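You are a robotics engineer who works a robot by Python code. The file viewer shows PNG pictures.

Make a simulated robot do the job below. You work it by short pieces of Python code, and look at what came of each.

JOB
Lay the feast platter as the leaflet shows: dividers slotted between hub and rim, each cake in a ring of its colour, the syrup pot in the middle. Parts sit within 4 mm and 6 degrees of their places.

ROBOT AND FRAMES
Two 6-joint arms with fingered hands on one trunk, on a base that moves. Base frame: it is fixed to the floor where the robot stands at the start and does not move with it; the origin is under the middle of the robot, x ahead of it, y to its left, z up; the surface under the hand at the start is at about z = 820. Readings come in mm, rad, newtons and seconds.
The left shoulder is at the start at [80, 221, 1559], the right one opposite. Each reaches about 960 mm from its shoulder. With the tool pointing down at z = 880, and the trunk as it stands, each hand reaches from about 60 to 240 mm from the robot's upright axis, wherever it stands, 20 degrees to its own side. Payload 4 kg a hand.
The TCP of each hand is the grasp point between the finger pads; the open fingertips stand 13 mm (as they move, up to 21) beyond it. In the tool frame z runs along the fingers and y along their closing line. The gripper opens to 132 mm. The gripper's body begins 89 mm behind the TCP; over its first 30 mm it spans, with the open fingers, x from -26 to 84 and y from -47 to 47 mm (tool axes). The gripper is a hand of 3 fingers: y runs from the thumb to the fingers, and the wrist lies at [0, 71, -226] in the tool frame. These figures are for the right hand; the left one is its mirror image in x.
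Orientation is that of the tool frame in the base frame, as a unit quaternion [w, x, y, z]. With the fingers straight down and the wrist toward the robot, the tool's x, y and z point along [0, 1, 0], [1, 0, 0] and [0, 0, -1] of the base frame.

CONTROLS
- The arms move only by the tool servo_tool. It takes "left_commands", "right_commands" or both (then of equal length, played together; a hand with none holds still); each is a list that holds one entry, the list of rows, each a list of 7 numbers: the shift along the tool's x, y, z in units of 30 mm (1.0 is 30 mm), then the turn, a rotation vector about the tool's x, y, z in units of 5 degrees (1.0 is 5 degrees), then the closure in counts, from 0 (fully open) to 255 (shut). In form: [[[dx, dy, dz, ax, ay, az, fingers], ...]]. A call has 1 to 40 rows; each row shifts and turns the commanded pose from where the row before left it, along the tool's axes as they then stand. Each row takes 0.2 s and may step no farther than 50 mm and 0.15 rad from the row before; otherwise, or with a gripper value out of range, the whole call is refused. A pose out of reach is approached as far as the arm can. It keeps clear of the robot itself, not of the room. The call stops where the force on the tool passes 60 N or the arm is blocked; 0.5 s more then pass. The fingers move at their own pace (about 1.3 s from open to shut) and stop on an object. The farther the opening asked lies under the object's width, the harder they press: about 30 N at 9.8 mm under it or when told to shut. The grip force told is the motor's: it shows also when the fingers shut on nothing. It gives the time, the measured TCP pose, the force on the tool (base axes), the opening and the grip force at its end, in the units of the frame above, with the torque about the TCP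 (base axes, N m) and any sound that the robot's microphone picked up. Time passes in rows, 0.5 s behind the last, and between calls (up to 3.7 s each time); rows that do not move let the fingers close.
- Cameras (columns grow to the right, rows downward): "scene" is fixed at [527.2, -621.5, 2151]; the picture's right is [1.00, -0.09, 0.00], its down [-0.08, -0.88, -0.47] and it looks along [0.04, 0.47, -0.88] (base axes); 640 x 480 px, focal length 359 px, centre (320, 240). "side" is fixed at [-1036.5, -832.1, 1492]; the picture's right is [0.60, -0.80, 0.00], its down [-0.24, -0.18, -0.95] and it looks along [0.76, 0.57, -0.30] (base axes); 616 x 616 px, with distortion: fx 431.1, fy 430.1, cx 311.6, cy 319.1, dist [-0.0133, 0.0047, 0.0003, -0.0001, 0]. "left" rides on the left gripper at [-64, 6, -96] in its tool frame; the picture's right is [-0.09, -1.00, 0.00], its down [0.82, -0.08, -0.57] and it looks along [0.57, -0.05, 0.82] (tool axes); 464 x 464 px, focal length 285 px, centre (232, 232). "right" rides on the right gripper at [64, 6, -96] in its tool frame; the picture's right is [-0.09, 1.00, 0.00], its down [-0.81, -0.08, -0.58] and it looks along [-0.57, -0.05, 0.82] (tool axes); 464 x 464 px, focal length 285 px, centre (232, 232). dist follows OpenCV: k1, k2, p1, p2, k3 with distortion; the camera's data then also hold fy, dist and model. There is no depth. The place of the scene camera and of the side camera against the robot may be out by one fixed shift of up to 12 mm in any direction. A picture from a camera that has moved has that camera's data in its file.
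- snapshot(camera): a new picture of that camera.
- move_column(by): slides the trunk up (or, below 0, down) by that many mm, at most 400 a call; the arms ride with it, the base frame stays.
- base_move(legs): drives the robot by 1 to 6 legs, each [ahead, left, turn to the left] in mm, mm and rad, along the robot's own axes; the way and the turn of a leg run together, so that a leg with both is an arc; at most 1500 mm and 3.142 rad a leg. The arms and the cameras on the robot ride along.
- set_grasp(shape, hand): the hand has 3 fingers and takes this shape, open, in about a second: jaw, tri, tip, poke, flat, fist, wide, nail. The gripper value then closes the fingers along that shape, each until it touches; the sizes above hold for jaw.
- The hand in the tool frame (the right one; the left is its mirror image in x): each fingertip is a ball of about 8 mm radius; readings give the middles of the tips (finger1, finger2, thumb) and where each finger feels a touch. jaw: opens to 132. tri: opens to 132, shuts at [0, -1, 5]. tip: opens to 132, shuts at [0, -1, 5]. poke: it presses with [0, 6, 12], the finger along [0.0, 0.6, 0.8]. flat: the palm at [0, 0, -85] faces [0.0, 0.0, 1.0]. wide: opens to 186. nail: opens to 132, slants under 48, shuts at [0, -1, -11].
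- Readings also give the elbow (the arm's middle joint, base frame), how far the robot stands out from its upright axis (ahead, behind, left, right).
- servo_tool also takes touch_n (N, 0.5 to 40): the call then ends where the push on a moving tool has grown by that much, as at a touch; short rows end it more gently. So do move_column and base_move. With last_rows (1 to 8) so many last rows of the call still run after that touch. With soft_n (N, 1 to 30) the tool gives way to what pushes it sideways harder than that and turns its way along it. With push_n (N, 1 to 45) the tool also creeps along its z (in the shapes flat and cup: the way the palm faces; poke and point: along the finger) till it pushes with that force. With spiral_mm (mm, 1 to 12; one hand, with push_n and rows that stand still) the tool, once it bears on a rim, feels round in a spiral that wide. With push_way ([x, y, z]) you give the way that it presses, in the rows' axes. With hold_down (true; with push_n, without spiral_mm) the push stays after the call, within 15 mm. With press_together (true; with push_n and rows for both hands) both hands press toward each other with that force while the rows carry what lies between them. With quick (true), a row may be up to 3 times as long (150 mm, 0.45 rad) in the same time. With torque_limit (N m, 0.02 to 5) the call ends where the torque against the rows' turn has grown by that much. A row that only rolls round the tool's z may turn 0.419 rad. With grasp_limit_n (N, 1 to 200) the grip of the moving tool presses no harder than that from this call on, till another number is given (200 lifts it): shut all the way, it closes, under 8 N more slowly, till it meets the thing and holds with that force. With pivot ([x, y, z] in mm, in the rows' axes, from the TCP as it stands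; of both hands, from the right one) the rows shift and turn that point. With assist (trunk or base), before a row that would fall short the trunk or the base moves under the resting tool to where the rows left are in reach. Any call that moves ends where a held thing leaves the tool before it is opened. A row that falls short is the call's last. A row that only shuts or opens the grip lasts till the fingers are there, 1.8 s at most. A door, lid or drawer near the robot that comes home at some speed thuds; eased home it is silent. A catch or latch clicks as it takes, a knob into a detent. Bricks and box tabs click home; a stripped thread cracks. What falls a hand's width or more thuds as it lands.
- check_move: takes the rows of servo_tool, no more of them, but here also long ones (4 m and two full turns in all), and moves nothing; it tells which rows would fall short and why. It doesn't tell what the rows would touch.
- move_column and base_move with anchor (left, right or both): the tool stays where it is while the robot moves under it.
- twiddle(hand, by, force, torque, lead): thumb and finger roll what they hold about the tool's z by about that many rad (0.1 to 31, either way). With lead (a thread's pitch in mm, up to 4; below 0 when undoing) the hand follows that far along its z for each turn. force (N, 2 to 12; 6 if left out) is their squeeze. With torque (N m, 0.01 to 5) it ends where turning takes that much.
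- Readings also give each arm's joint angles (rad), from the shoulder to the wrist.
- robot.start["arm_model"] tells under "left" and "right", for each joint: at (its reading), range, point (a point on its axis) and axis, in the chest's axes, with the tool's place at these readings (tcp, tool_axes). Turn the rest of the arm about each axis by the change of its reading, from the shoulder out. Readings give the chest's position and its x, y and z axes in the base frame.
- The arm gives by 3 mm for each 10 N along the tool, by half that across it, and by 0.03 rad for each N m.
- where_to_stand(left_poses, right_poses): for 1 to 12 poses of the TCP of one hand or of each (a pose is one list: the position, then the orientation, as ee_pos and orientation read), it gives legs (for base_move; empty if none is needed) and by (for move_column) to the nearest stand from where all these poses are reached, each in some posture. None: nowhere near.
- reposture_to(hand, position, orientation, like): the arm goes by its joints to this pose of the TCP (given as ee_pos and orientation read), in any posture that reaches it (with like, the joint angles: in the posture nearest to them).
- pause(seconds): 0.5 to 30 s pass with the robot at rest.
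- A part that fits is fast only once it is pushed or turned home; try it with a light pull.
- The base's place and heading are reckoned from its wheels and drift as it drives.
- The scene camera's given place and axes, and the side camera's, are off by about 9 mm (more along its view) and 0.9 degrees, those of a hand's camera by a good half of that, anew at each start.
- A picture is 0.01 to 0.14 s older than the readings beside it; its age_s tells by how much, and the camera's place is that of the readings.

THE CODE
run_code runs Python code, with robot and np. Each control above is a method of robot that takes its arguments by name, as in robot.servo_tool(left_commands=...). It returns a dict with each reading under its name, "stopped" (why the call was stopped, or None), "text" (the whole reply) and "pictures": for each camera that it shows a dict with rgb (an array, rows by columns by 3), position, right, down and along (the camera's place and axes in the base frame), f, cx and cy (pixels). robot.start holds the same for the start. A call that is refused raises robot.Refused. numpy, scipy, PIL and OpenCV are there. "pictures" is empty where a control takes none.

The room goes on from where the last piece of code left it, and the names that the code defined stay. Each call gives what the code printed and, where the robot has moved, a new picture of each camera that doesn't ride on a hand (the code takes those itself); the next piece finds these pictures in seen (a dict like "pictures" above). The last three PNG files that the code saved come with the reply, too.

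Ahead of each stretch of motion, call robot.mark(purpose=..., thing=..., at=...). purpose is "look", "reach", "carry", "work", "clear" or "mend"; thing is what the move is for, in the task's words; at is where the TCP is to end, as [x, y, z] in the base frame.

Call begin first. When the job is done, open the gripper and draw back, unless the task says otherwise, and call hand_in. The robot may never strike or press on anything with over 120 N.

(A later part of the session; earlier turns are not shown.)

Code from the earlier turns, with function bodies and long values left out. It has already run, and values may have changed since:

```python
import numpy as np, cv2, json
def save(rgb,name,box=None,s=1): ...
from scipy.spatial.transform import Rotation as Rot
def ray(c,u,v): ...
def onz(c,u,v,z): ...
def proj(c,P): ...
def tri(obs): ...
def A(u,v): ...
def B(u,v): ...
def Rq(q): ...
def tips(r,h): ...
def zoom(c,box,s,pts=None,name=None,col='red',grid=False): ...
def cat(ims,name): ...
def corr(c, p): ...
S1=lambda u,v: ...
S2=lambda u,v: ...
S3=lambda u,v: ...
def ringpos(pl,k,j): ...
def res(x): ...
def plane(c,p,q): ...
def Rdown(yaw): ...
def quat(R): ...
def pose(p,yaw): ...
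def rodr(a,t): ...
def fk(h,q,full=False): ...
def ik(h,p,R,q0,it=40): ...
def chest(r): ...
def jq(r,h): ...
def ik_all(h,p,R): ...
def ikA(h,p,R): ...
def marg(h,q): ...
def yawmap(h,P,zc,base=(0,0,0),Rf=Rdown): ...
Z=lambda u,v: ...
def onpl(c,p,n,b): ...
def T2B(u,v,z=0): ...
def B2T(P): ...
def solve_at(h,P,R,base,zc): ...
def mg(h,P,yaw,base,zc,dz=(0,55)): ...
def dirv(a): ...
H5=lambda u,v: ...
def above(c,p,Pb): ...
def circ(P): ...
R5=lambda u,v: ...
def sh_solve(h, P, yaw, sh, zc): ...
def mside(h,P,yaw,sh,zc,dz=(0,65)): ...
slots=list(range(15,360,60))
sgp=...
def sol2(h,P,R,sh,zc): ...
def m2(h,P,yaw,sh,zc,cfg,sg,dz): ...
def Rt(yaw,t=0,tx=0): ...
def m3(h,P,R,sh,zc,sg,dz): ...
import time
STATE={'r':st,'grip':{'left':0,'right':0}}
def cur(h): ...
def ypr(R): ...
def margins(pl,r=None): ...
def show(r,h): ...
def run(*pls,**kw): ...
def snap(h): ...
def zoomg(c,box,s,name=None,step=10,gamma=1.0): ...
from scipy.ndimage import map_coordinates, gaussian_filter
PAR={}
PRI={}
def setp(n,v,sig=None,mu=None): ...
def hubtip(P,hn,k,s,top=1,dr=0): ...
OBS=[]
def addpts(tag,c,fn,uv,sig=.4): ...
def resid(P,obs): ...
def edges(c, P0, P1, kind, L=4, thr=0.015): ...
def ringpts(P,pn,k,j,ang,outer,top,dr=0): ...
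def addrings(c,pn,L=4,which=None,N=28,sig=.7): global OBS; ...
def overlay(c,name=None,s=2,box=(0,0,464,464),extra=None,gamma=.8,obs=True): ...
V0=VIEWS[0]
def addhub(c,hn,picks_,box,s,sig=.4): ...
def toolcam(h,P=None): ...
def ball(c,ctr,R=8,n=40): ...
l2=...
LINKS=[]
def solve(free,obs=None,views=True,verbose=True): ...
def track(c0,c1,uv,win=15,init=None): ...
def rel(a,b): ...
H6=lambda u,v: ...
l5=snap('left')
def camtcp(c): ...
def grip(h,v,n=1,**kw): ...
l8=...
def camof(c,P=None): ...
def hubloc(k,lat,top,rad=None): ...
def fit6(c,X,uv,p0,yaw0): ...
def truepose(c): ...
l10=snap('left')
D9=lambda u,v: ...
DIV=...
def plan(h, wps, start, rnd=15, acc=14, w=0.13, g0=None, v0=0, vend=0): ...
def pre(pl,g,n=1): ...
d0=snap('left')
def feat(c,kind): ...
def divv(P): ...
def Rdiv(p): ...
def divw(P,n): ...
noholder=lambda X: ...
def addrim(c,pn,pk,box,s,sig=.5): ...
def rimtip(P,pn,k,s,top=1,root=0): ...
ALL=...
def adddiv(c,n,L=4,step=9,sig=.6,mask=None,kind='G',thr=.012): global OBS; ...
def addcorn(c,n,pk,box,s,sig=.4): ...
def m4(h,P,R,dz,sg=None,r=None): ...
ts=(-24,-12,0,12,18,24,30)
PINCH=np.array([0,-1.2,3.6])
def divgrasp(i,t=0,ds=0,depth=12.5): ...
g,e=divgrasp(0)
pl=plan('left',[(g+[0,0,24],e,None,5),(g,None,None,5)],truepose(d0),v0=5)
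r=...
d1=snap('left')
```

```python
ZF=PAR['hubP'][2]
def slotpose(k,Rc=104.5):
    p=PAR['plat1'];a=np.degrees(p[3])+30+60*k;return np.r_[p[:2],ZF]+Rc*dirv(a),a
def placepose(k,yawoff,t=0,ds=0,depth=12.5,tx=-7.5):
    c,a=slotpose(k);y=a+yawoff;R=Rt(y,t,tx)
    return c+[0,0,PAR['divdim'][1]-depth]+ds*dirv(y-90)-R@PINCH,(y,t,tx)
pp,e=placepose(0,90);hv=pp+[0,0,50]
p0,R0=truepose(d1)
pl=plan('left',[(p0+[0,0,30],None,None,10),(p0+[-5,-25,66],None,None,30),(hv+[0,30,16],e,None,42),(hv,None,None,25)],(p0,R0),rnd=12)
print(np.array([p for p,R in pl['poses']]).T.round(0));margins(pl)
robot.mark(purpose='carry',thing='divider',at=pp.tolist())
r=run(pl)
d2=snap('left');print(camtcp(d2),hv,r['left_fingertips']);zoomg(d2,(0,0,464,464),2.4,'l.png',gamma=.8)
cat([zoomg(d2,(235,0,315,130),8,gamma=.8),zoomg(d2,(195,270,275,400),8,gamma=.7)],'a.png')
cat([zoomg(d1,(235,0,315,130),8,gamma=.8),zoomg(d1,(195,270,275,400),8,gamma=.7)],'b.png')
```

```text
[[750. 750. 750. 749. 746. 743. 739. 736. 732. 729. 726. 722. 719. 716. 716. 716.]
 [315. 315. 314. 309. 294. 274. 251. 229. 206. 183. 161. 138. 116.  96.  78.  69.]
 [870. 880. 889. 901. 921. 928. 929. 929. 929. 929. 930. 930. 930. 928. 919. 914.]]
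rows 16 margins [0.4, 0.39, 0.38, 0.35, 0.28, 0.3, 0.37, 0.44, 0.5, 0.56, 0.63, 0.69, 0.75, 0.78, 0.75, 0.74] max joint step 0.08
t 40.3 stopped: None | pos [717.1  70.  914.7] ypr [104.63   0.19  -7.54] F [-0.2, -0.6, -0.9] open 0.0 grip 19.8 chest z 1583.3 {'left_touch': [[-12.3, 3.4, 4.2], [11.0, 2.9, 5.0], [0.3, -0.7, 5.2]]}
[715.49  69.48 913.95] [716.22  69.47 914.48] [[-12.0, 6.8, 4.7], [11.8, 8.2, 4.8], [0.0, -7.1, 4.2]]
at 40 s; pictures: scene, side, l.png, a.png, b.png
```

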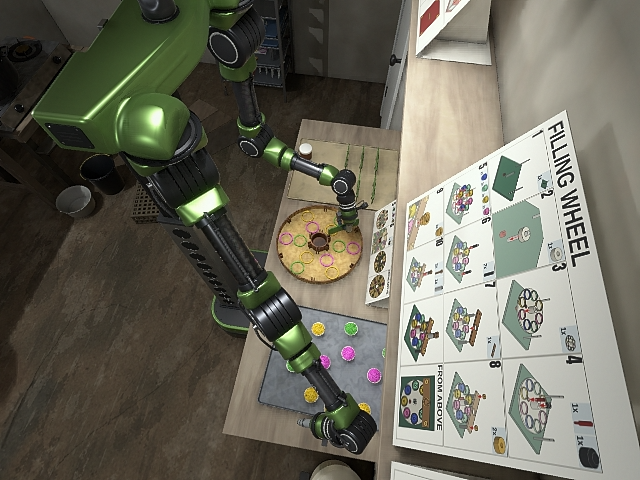

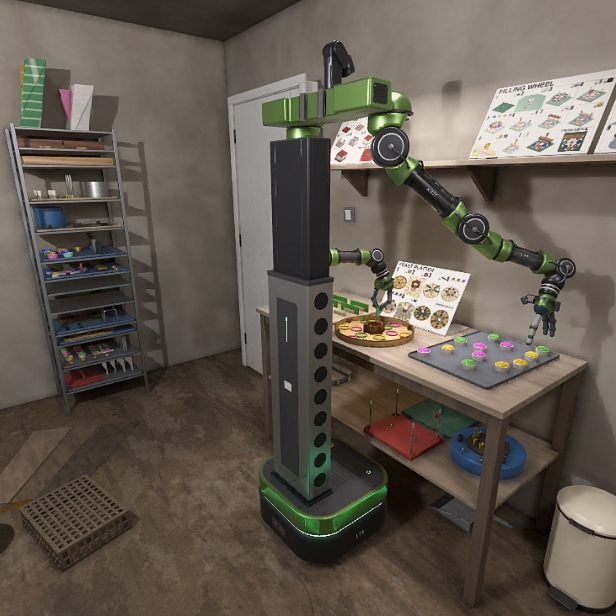

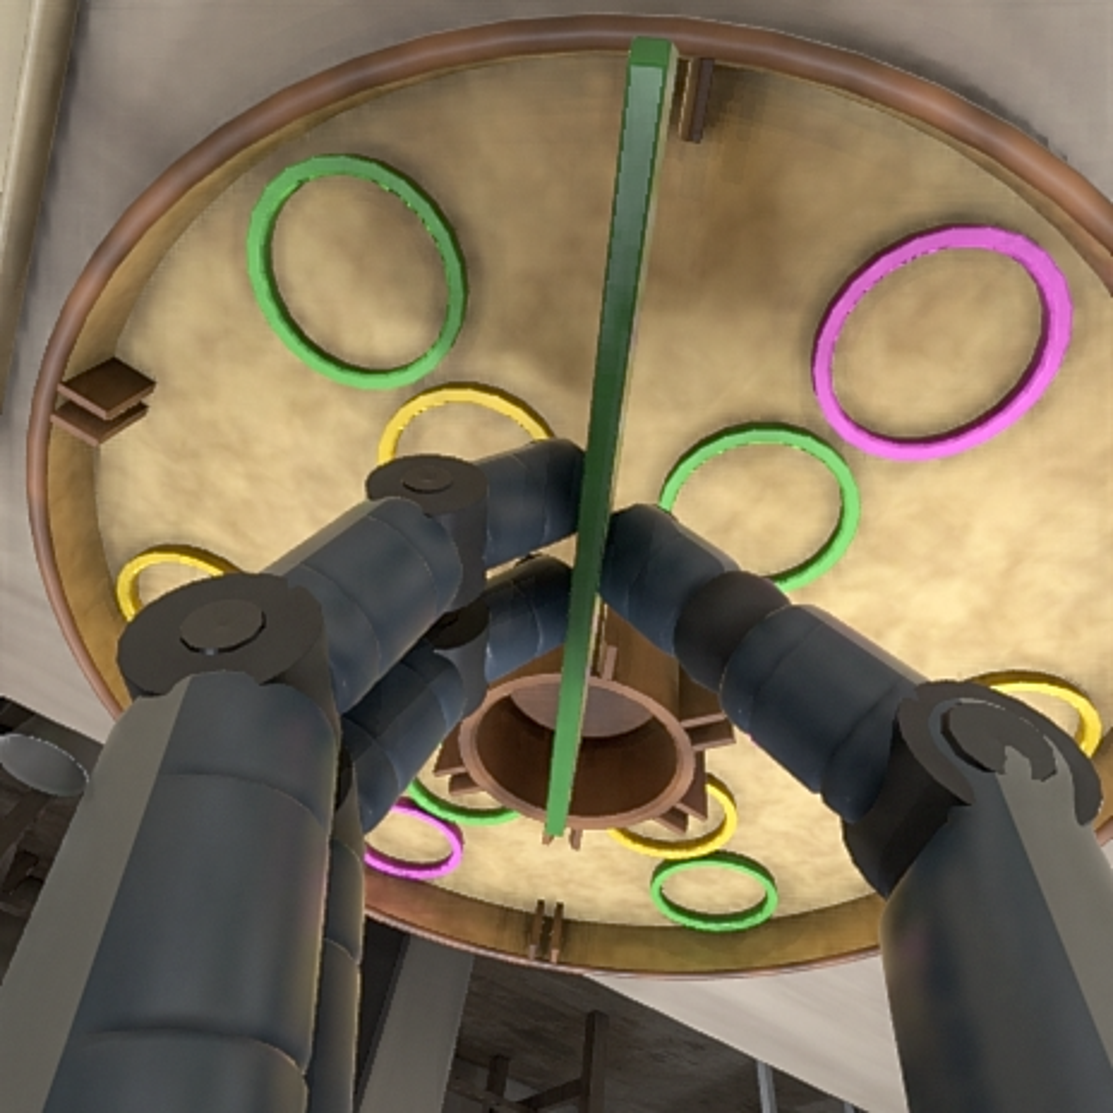

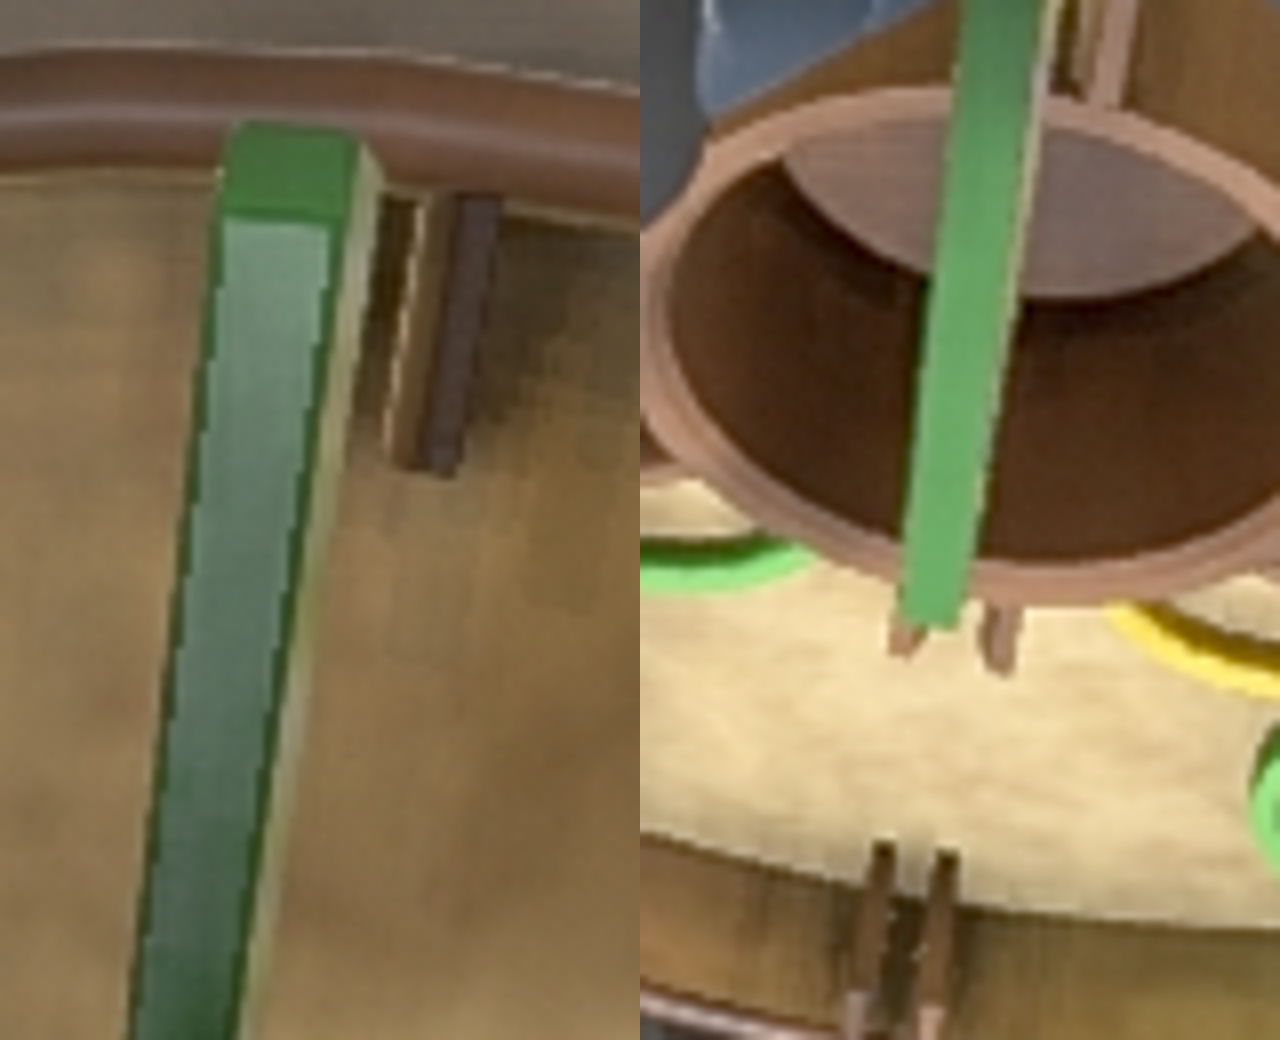

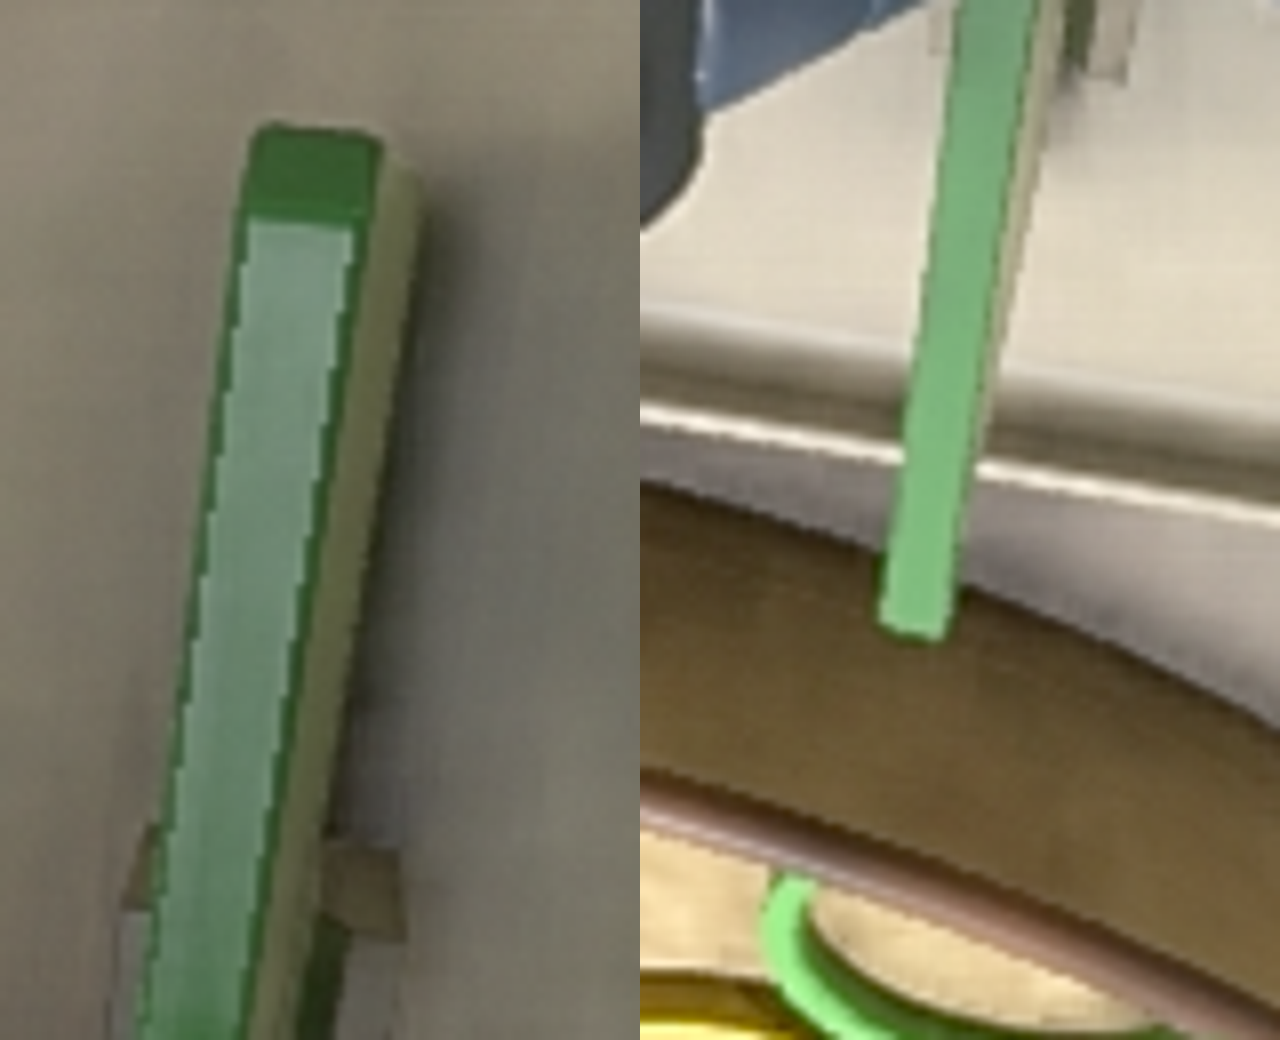

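```python
def two(pa,pb): return {**{k:(235+u/8,v/8) for k,(u,v) in pa.items()},**{k:(195+(u-640)/8,270+v/8) for k,(u,v) in pb.items()}}
setp('div0b',PAR['div0'],[3,1,10,.03,.05,.002]);LINKS.append(lambda P:(P['div0b'][2]-P['hub1'][2])/.3)
addcorn(d1,'div0b',two({12:(238,218),4:(367,226),11:(252,123),3:(385,130),2:(420,177),1:(430,225)},{13:(877,628),5:(950,640)}),(0,0),1,.3)
c_,a=slotpose(0);setp('held0',[*(c_+[0,0,50]),np.radians(a),0,0],[10,10,10,.1,.1,.1])
addcorn(d2,'held0',two({12:(215,216),4:(343,223),11:(228,120),3:(360,128),2:(383,177)},{13:(897,622),5:(962,631)}),(0,0),1,.3)
addrim(d2,'plat1',two({(0,-1,1):(440,472)},{(3,-1,0):(883,843),(3,1,0):(946,851),(3,-1,1):(858,993),(3,1,1):(931,1007)}),(0,0),1)
addhub(d2,'hubP',{**two({},{(3,-1):(904,655),(3,1):(1001,672)}),**{k:(u/2.4,v/2.4) for k,(u,v) in {(0,-1):(610,647),(5,-1):(733,737),(4,1):(706,818),(4,-1):(683,829),(2,-1):(436,772),(2,1):(451,789)}.items()}},(0,0),1)
addrings(d2,'plat1',5);solve([],OBS[-1:],verbose=False);addrings(d2,'plat1',3);addrings(d1,'plat1',3,[(1,0),(0,0),(0,1)])
for k in PRI:
    if k[0]=='v' and k[1].isdigit(): PRI[k]=(np.zeros(6),np.array([.0012]*3+[.6]*3))
ALL+=['div0b','held0'];t0=time.time();solve(ALL);print(time.time()-t0)
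def ringz(c,pts,z): return [round(float(np.linalg.norm(onz(camof(c),u/2.4,v/2.4,z)[:2]-PAR['plat1'][:2])),1) for u,v in pts]
print('wall foot',ringz(d2,[(96,500),(130,315),(250,165),(400,85),(560,52),(800,75),(950,130),(1060,215),(650,927),(800,908),(450,897)],PAR['hubP'][2]))
overlay(d2,'a.png',2.4)
```

```text
left [-0.0062, -0.0071, 0.0061, -5.9991, -4.8386, 3.6481] +- [0.0006, 0.001, 0.0013, 0.4822, 1.1099, 1.6437]
hub0 [651.1544, 363.6892, 828.8342, 0.2176] +- [0.5217, 0.5292, 1.8757, 0.0021]
hub1 [653.6768, 362.6886, 828.9088, 0.2094] +- [0.4904, 0.4975, 1.871, 0.002]
hub2 [680.7848, 382.3288, 828.9456, 0.1156] +- [0.7474, 0.7448, 1.8799, 0.0023]
hub3 [674.2479, 406.7068, 828.9734, 0.0658] +- [0.4876, 0.5908, 1.879, 0.0019]
hubP [614.6625, 42.2217, 830.7514, 0.2637] +- [0.5477, 0.5614, 1.8704, 0.003]
hubdim [47.6549, 5.1791, 39.2482, 36.5] +- [0.1077, 0.0301, 0.2359, 2.0]
plat0 [615.3415, 43.256, 832.527, -0.2589] +- [0.6869, 0.7206, 1.8749, 0.0018]
plat1 [615.2134, 42.5289, 832.5734, -0.2671] +- [0.5104, 0.5382, 1.8701, 0.0015]
ringdim [82.1239, 141.039, 23.3209, 27.5468, 3.5473] +- [0.1551, 0.2578, 0.0494, 0.0563, 0.0862]
rimdim [160.2665, 5.3768, 21.1709, 169.0, -1.8925] +- [0.3093, 0.0835, 0.2589, 10.0, 0.2073]
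divdim [134.3344, 42.1598, 3.7073, 2.2552] +- [0.5763, 0.4157, 0.0493, 0.0418]
div0 [750.6529, 316.8028, 828.7139, 1.2979, -0.002, -0.0008] +- [0.5285, 0.4877, 1.8795, 0.0017, 0.0025, 0.0019]
div1 [791.3074, 471.0264, 828.9093, 1.309, -0.0, -0.0] +- [10.0, 10.0, 1.881, 0.03, 0.04, 0.002]
div2 [817.9602, 297.7421, 828.8947, 1.2949, -0.0195, 0.0012] +- [0.6558, 0.5285, 1.8809, 0.0025, 0.0069, 0.0018]
div3 [857.1989, 454.1396, 828.9093, 1.309, 0.0, 0.0] +- [10.0, 10.0, 1.881, 0.03, 0.04, 0.002]
div4 [884.6694, 279.8636, 828.8949, 1.3149, -0.0243, 0.0001] +- [1.3589, 0.7007, 1.881, 0.0202, 0.011, 0.002]
div5 [924.3613, 435.9418, 828.9093, 1.309, 0.0, -0.0] +- [10.0, 10.0, 1.881, 0.03, 0.04, 0.002]
div0b [751.6689, 315.2442, 829.5385, 1.3017, -0.0698, -0.0004] +- [0.5957, 0.5405, 1.8847, 0.0021, 0.0034, 0.0015]
held0 [716.7971, 70.6709, 880.9265, 0.2691, -0.0343, 0.0002] +- [0.5676, 0.552, 1.9117, 0.0019, 0.003, 0.0025]
[('hub', 2, 26, 0.27), ('hub', 0, 28, 0.24), ('rings', 0, 88, 0.34), ('rings', 2, 70, 0.3), ('hub', 3, 22, 0.23), ('rings', 3, 72, 0.29), ('hub', 4, 12, 0.15), ('hub', 6, 22, 0.7), ('hub', 7, 24, 0.17), ('rings', 9, 224, 0.34), ('rings', 11, 164, 0.42), ('rim', 9, 8, 0.14), ('rim', 13, 12, 0.4), ('rim', 0, 16, 0.4), ('hub', 13, 18, 0.3), ('rings', 13, 274, 0.45), ('cdiv0', 13, 12, 0.29), ('cdiv2', 13, 8, 0.22), ('div0', 13, 52, 0.11), ('div2', 13, 50, 0.14), ('div4', 13, 23, 0.13), ('div0', 3, 27, 0.11), ('div0', 6, 28, 0.07), ('cdiv0b', 14, 16, 0.26), ('cheld0', 15, 14, 0.15), ('rim', 15, 10, 0.15), ('hub', 15, 16, 0.26), ('rings', 15, 334, 0.34), ('rings', 14, 116, 0.61)]
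15.664638042449951
wall foot [173.1, 173.1, 173.8, 173.8, 173.9, 174.2, 175.5, 175.2, 173.6, 169.0, 178.5]
at 40 s; pictures: a.png
```

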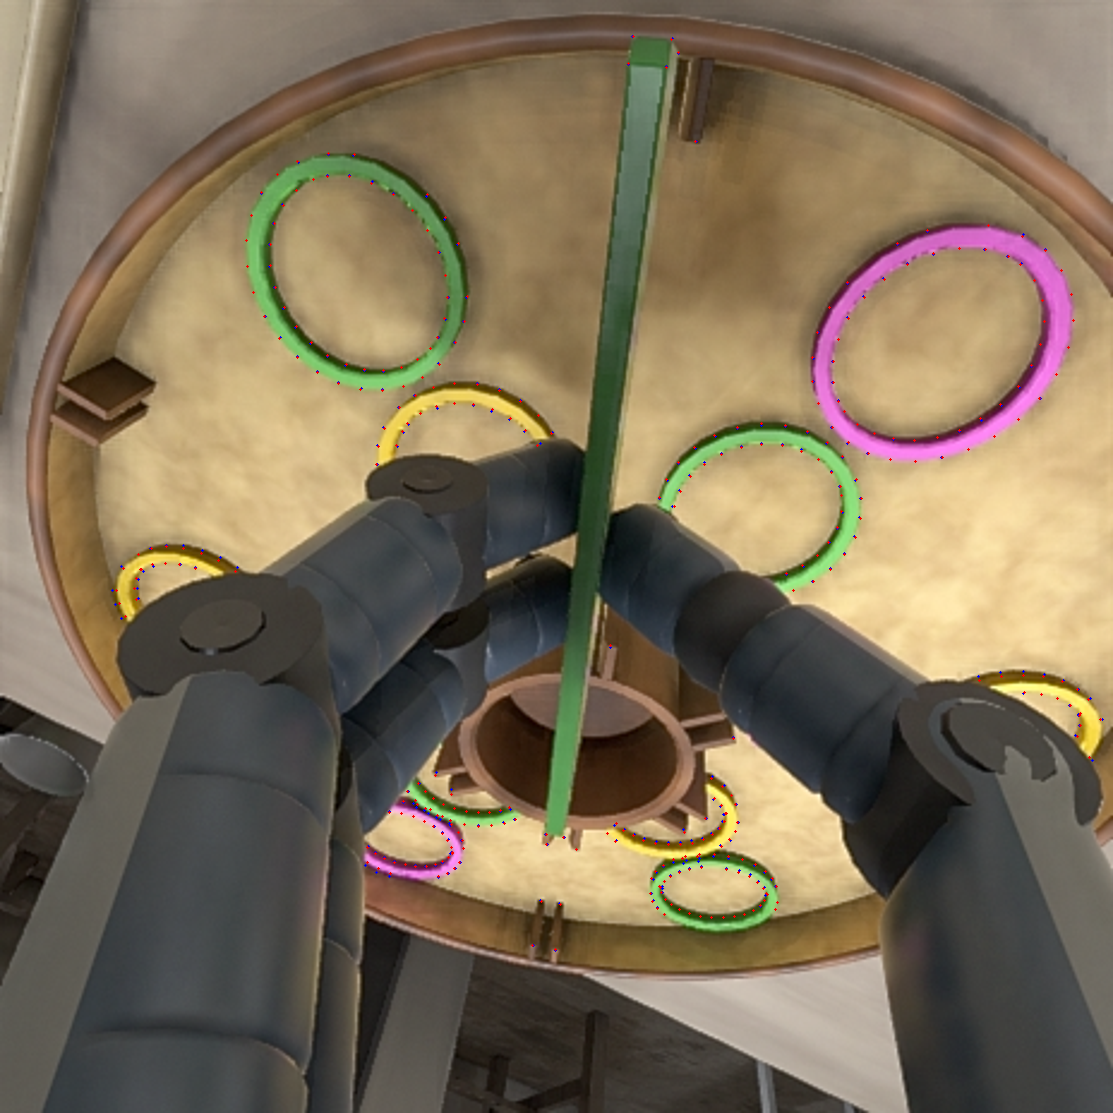

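```python
def slottarget(k):
    p=PAR['plat1'];h=PAR['hubP'];a=np.degrees(p[3])+30+60*k;b=np.degrees(h[3])+60*k
    Ah=np.r_[h[:2],0]+42*dirv(b);Br=np.r_[p[:2],0]+167*dirv(a);d=Br-Ah
    c=(Ah+Br)/2+[0,0,h[2]]+0.25*dirv(a);return c,np.arctan2(d[1],d[0])
def insertplan(c,n,k,over=4,v=4.5):
    p=PAR[n];ct,yt=slottarget(k);yt+=np.pi*np.round((p[3]-yt)/np.pi)
    pt_,Rt_=truepose(c);dR=Rot.from_euler('z',yt).as_matrix()@Rdiv(p).T
    Rn=dR@Rt_;pn=ct+dR@(pt_-p[:3]);e=ypr(Rn);e[0]+=360*np.round((STATE['yaw_left']-e[0])/360)
    print('offset',(ct-p[:3]),'dyaw',np.degrees(yt-p[3]).round(2),'roll,pitch',np.degrees(p[4:6]),'goal',pn,e)
    pl=plan('left',[(pn+[0,0,min(44,p[2]-ct[2]-3)],e,None,3.2),(pn+[0,0,8],None,None,v),(pn-[0,0,over],None,None,2.5)],(pt_,Rt_),rnd=1,v0=4);margins(pl);return pl,pn
pl,pn=insertplan(d2,'held0',0)
r=run(pl,touch_n=3)
d3=snap('left');print(camtcp(d3),pn);zoomg(d3,(0,0,464,464),2.4,'l.png',gamma=.8)
```

```text
offset [ -0.57  -1.58 -50.18] dyaw -0.79 roll,pitch [-1.96  0.01] goal [714.83  67.67 864.21] [103.85   0.2   -9.5 ]
rows 17 margins [0.74, 0.73, 0.73, 0.73, 0.73, 0.74, 0.74, 0.75, 0.76, 0.76, 0.77, 0.78, 0.78, 0.78, 0.79, 0.79, 0.79] max joint step 0.02
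t 44.5 stopped: stopped in row 17 (left hand): the force on the tool changed by as much as was asked; the commanded pose now lies on the row's line, as far along as the tool got | pos [716.4  64.9 862.9] ypr [103.85   0.22  -9.62] F [-0.4, -0.5, 0.1] open 0.0 grip 20.0 chest z 1583.3 {'left_touch': [[-11.6, 3.3, 3.8], [11.0, 1.7, 4.8], [0.1, -2.4, 5.0]]}
[714.98  66.62 863.49] [714.83  67.67 864.21]
at 44 s; pictures: scene, side, l.png
```

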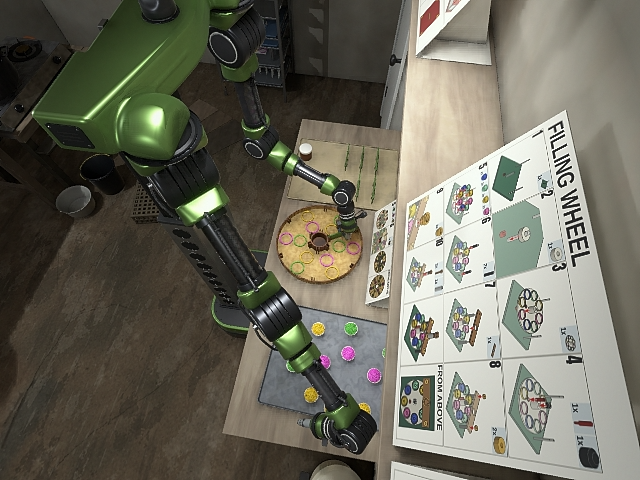

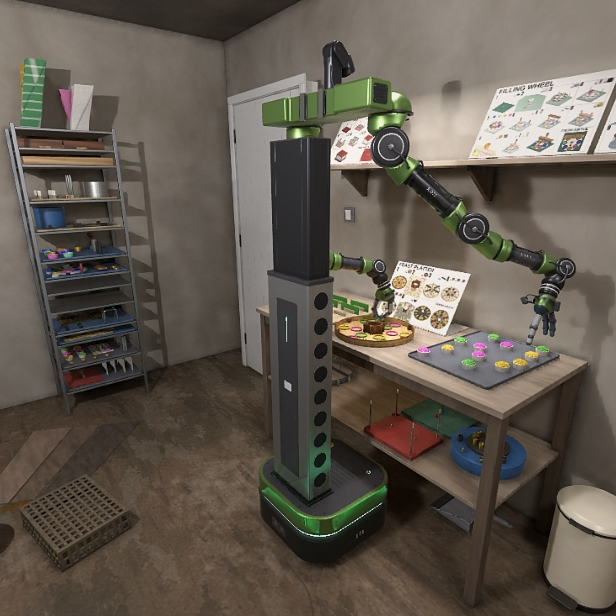

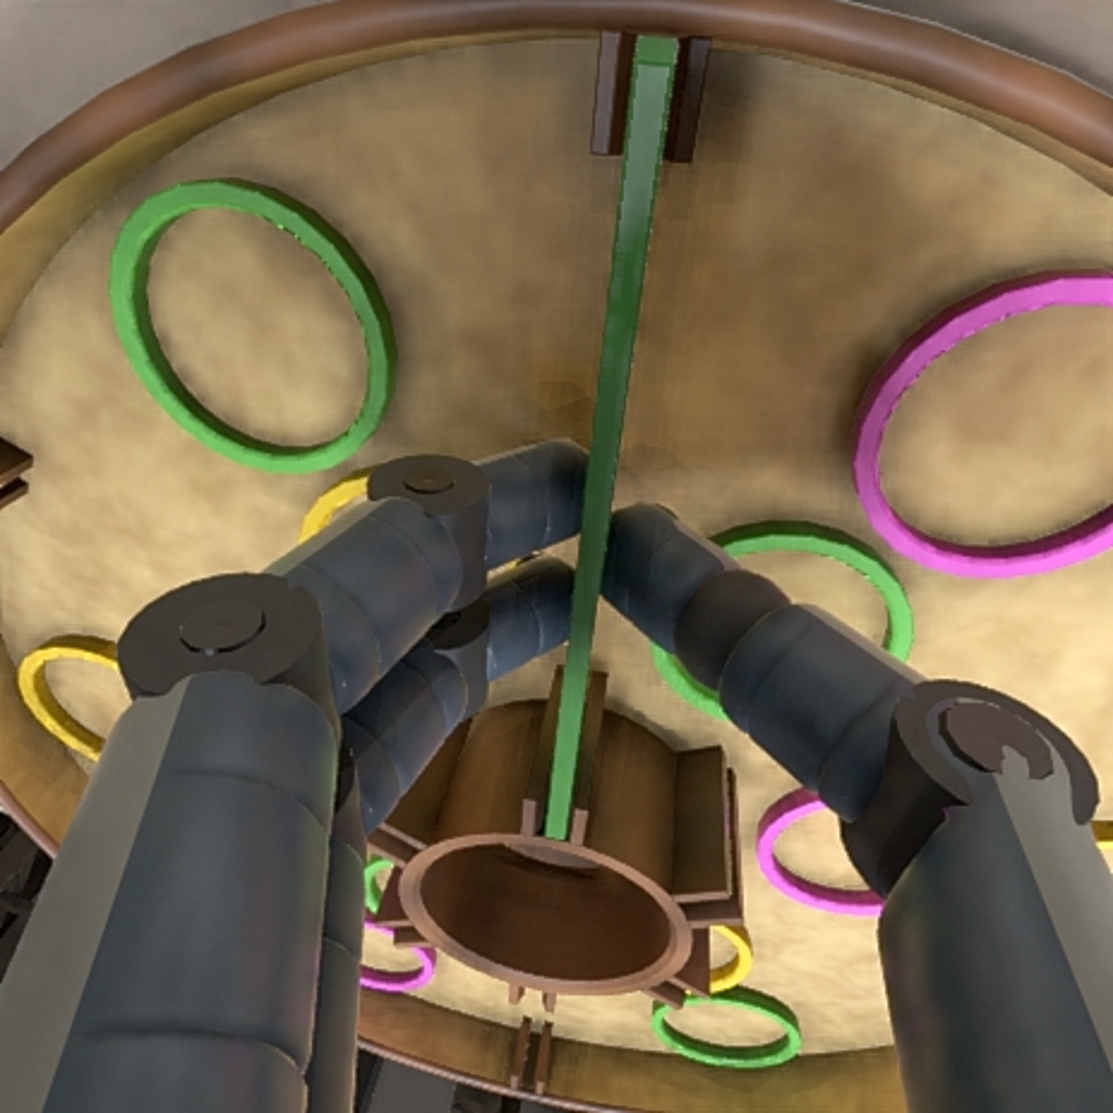

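```python
PINCH=np.array([0,0.3,4.5])
def divgrasp(i,t=0,ds=0,depth=12.5,tx=-5):
    p=PAR['div%d'%i];y=np.degrees(p[3])+90;R=Rt(y,t,tx)
    return np.r_[p[:2],p[2]+41-depth]+ds*dirv(y-90)-R@PINCH,(y,t,tx)
def placepose(k,yawoff,t=0,ds=0,depth=12.5,tx=-5):
    c,a=slottarget(k);y=np.degrees(a)+yawoff;y=(y+90)%360-90;R=Rt(y,t,tx)
    return c+[0,0,41-depth]+ds*dirv(y-90)-R@PINCH,(y,t,tx)
def todiv(c,i,mid=None,**kw):
    p0,R0=truepose(c);g,e=divgrasp(i,**kw);hv=g+[0,0,38];d=(hv-p0)*[1,1,0];d/=np.linalg.norm(d)
    w=[(p0+[0,0,42],None,200,13)]+(mid or [])+[(hv-45*d+[0,0,16],e,None,42),(hv,None,None,25)]
    pl=pre(plan('left',w,(p0,R0),rnd=14),200);m=margins(pl);return pl,g,m
pl,g,m=todiv(d3,2)
robot.mark(purpose='reach',thing='divider',at=g.tolist())
r=run(pl)
def fitboard(c,i,others=()):
    ns=['div%d'%j for j in (i,*others)]
    for L in (9,4,3):
        for n in ns: adddiv(c,n,L,mask=noholder)
        ob=[o for o in OBS if o[0] in ns and o[1]['id']==c['id']]
        solve(ns,ob,views=False,verbose=L==3)
for i in range(6): PRI['div%d'%i]=(np.r_[PAR['div%d'%i][:3],1.298,0,0],np.array([5,5,5,.01,.03,.002]))
d4=snap('left');fitboard(d4,2,(4,));overlay(d4,'l.png',2.4)
```

```text
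rows 16 margins [0.78, 0.77, 0.75, 0.73, 0.7, 0.66, 0.6, 0.54, 0.48, 0.41, 0.34, 0.26, 0.18, 0.2, 0.28, 0.31] max joint step 0.08
t 49.2 stopped: None | pos [819.1 297.  899.6] ypr [164.07   0.12  -4.97] F [0.8, 0.7, 0.4] open 26.6 grip 0.0 chest z 1584.4 {}
div2 [818.1339, 297.4496, 828.7457, 1.2981, 0.0017, -0.0011] +- [0.0899, 0.1188, 0.1887, 0.001, 0.0028, 0.002]
div4 [885.2666, 278.4728, 828.9052, 1.2981, -0.0235, 0.0007] +- [0.202, 0.08, 0.1997, 0.0028, 0.0038, 0.0019]
[('div2', 17, 47, 0.22), ('div4', 17, 41, 0.06)]
at 49 s; pictures: scene, side, l.png
```

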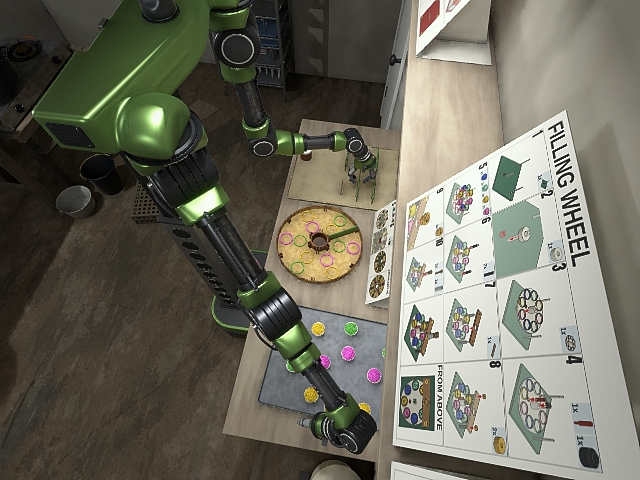

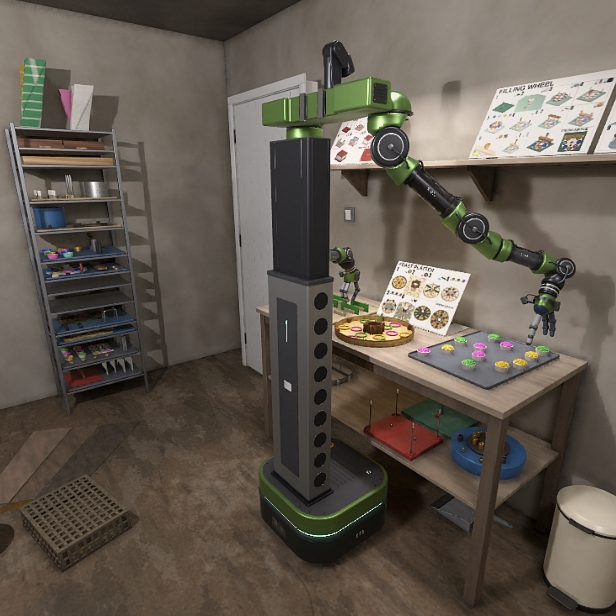

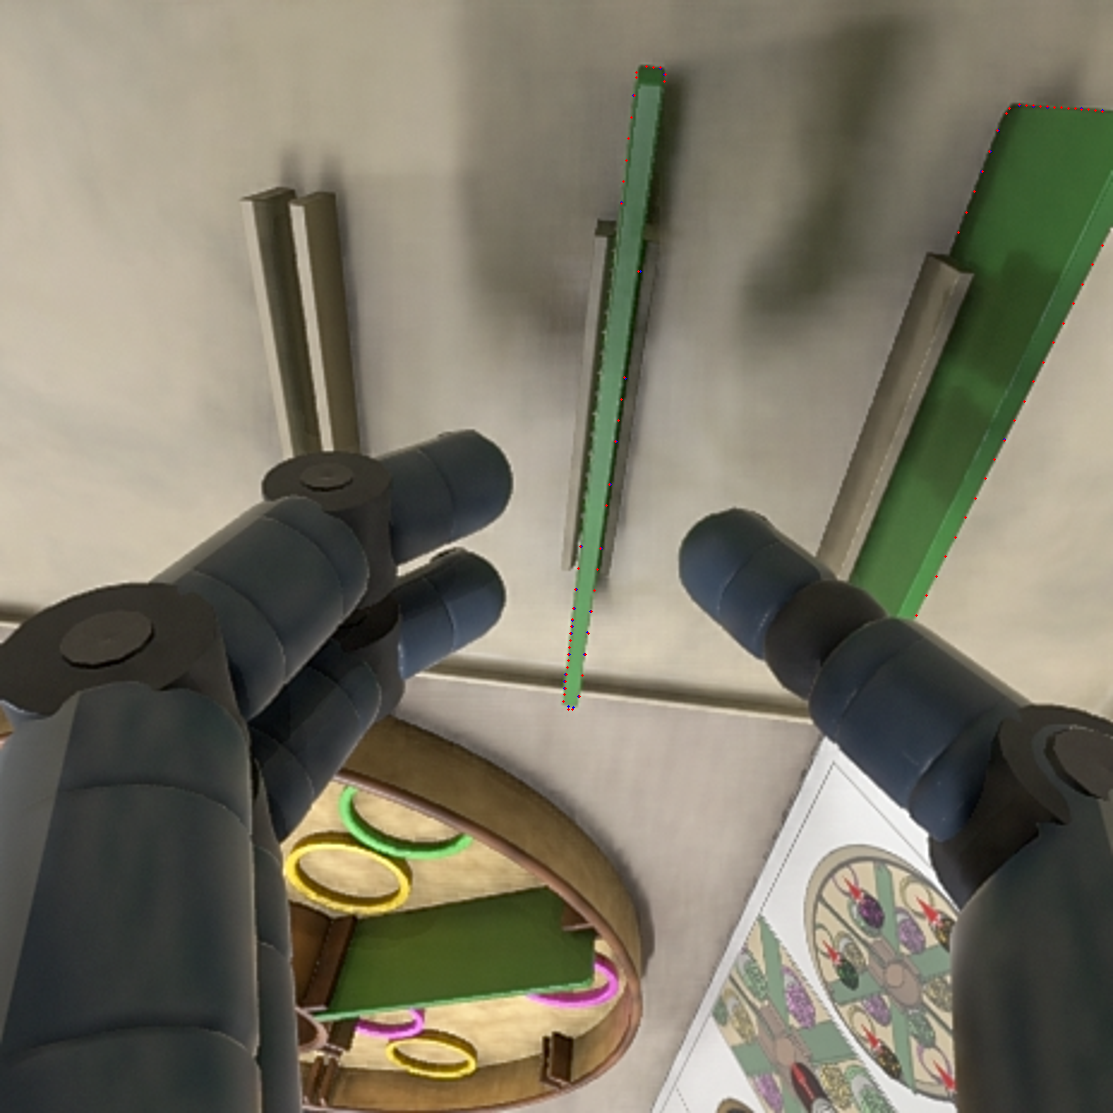

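```python
def takediv(c,i,**kw):
    g,e=divgrasp(i,**kw)
    pl=plan('left',[(g+[0,0,26],e,None,5),(g,None,None,5)],truepose(c),v0=5,vend=5);margins(pl)
    robot.mark(purpose='reach',thing='divider',at=g.tolist())
    r=run(pl,touch_n=3)
    if r['stopped']: return None
    r=grip('left',255,1);return snap('left')
def carrydiv(c,k,yawoff,mid=None,go=True,top=64,**kw):
    pp,e=placepose(k,yawoff,**kw);hv=pp+[0,0,48];p0,R0=truepose(c);d=(hv-p0)*[1,1,0];d/=np.linalg.norm(d)
    pl=plan('left',[(p0+[0,0,28],None,None,10),(p0+22*d+[0,0,top],None,None,30)]+(mid or [])+[(hv-25*d+[0,0,top-50],e,None,42),(hv,None,None,25)],(p0,R0),rnd=12)
    m=margins(pl)
    if not go or m<0.03: return pl
    robot.mark(purpose='carry',thing='divider',at=pp.tolist())
    run(pl);return snap('left')
def fitheld(c,cg,i,name):
    # start from the standing pose, carried along with the tool
    p=PAR['div%d'%i];pa,Ra=truepose(cg);pb,Rb=truepose(c);dR=Rb@Ra.T
    y,pit,rol=Rot.from_matrix(dR@Rdiv(np.r_[p[:4],0,0])).as_euler('ZYX')
    setp(name,[*(pb+dR@(p[:3]-pa)),y,rol,pit],[2,2,1.5,.03,.035,.02]);print('expected',PAR[name])
    for L in (7,4,3):
        adddiv(c,name,L);solve([name],OBS[-1:],views=False,verbose=L==3)
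def fitview(c,pn='plat1',which=None):
    addrings(c,pn,5,which);solve([],OBS[-1:],verbose=False);addrings(c,pn,3,which);solve([],OBS[-1:]);k='v%d'%c['id'];print('view corr',PAR[k][:3]*1000,PAR[k][3:])
def modelpts():
    return np.array([hubtip(PAR,'hubP',k,s) for k in range(6) for s in (1,-1)]+[rimtip(PAR,'plat1',k,s) for k in range(6) for s in (1,-1)])
def showheld(c,name,boxes=((235,0,315,130),(195,270,275,400))):
    ex=np.vstack([modelpts(),divw(PAR,name)]);overlay(c,'l.png',2.4,extra=ex);cat([overlay(c,None,8,b,extra=ex) for b in boxes],'a.png')
cg=takediv(d4,2)
if cg is not None and STATE['r']['left_grasp_force']>10:
    ch=carrydiv(cg,2,-90)
    fitview(ch);fitheld(ch,cg,2,'held2');showheld(ch,'held2')
```

```text
rows 8 margins [0.32, 0.32, 0.32, 0.33, 0.33, 0.34, 0.34, 0.35] max joint step 0.02
t 51.3 stopped: None | pos [819.5 297.4 862.9] ypr [164.54  -0.06  -5.  ] F [0.7, 0.0, -0.3] open 26.6 grip 0.0 chest z 1584.4 {}
t 53.1 stopped: None | pos [819.5 297.3 862.6] ypr [164.54  -0.06  -5.  ] F [0.5, -0.4, 0.1] open 0.0 grip 20.2 chest z 1584.4 {'left_touch': [[-10.8, 2.4, 4.0], [12.1, 3.4, 4.9], [0.1, -0.8, 4.8]]}
[[-12.8, 9.2, 5.0], [11.7, 8.5, 5.9], [0.1, -7.3, 3.6]]
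rows 23 margins [0.34, 0.33, 0.31, 0.28, 0.28, 0.42, 0.55, 0.67, 0.79, 0.78, 0.76, 0.74, 0.69, 0.65, 0.6, 0.56, 0.52, 0.48, 0.45, 0.42, 0.4, 0.46, 0.49] max joint step 0.13
t 58.3 stopped: None | pos [541.  116.2 910.9] ypr [44.42  0.09 -4.94] F [0.7, 0.0, -0.6] open 0.0 grip 20.4 chest z 1583.8 {'left_touch': [[-11.7, 3.2, 4.0], [11.1, 2.1, 5.0], [-0.7, -0.5, 5.2]]}
[('rings', 19, 194, 0.21)]
view corr [ 0.46 -0.94  0.64] [-0.11  0.25 -0.03]
expected [539.46 117.3  876.28  -0.8   -0.     0.  ]
held2 [541.0536, 117.8284, 877.2636, -0.7894, 0.003, -0.0018] +- [0.3623, 0.3813, 0.8651, 0.0007, 0.002, 0.0137]
[('held2', 19, 83, 0.14)]
at 58 s; pictures: scene, side, l.png, a.png
```

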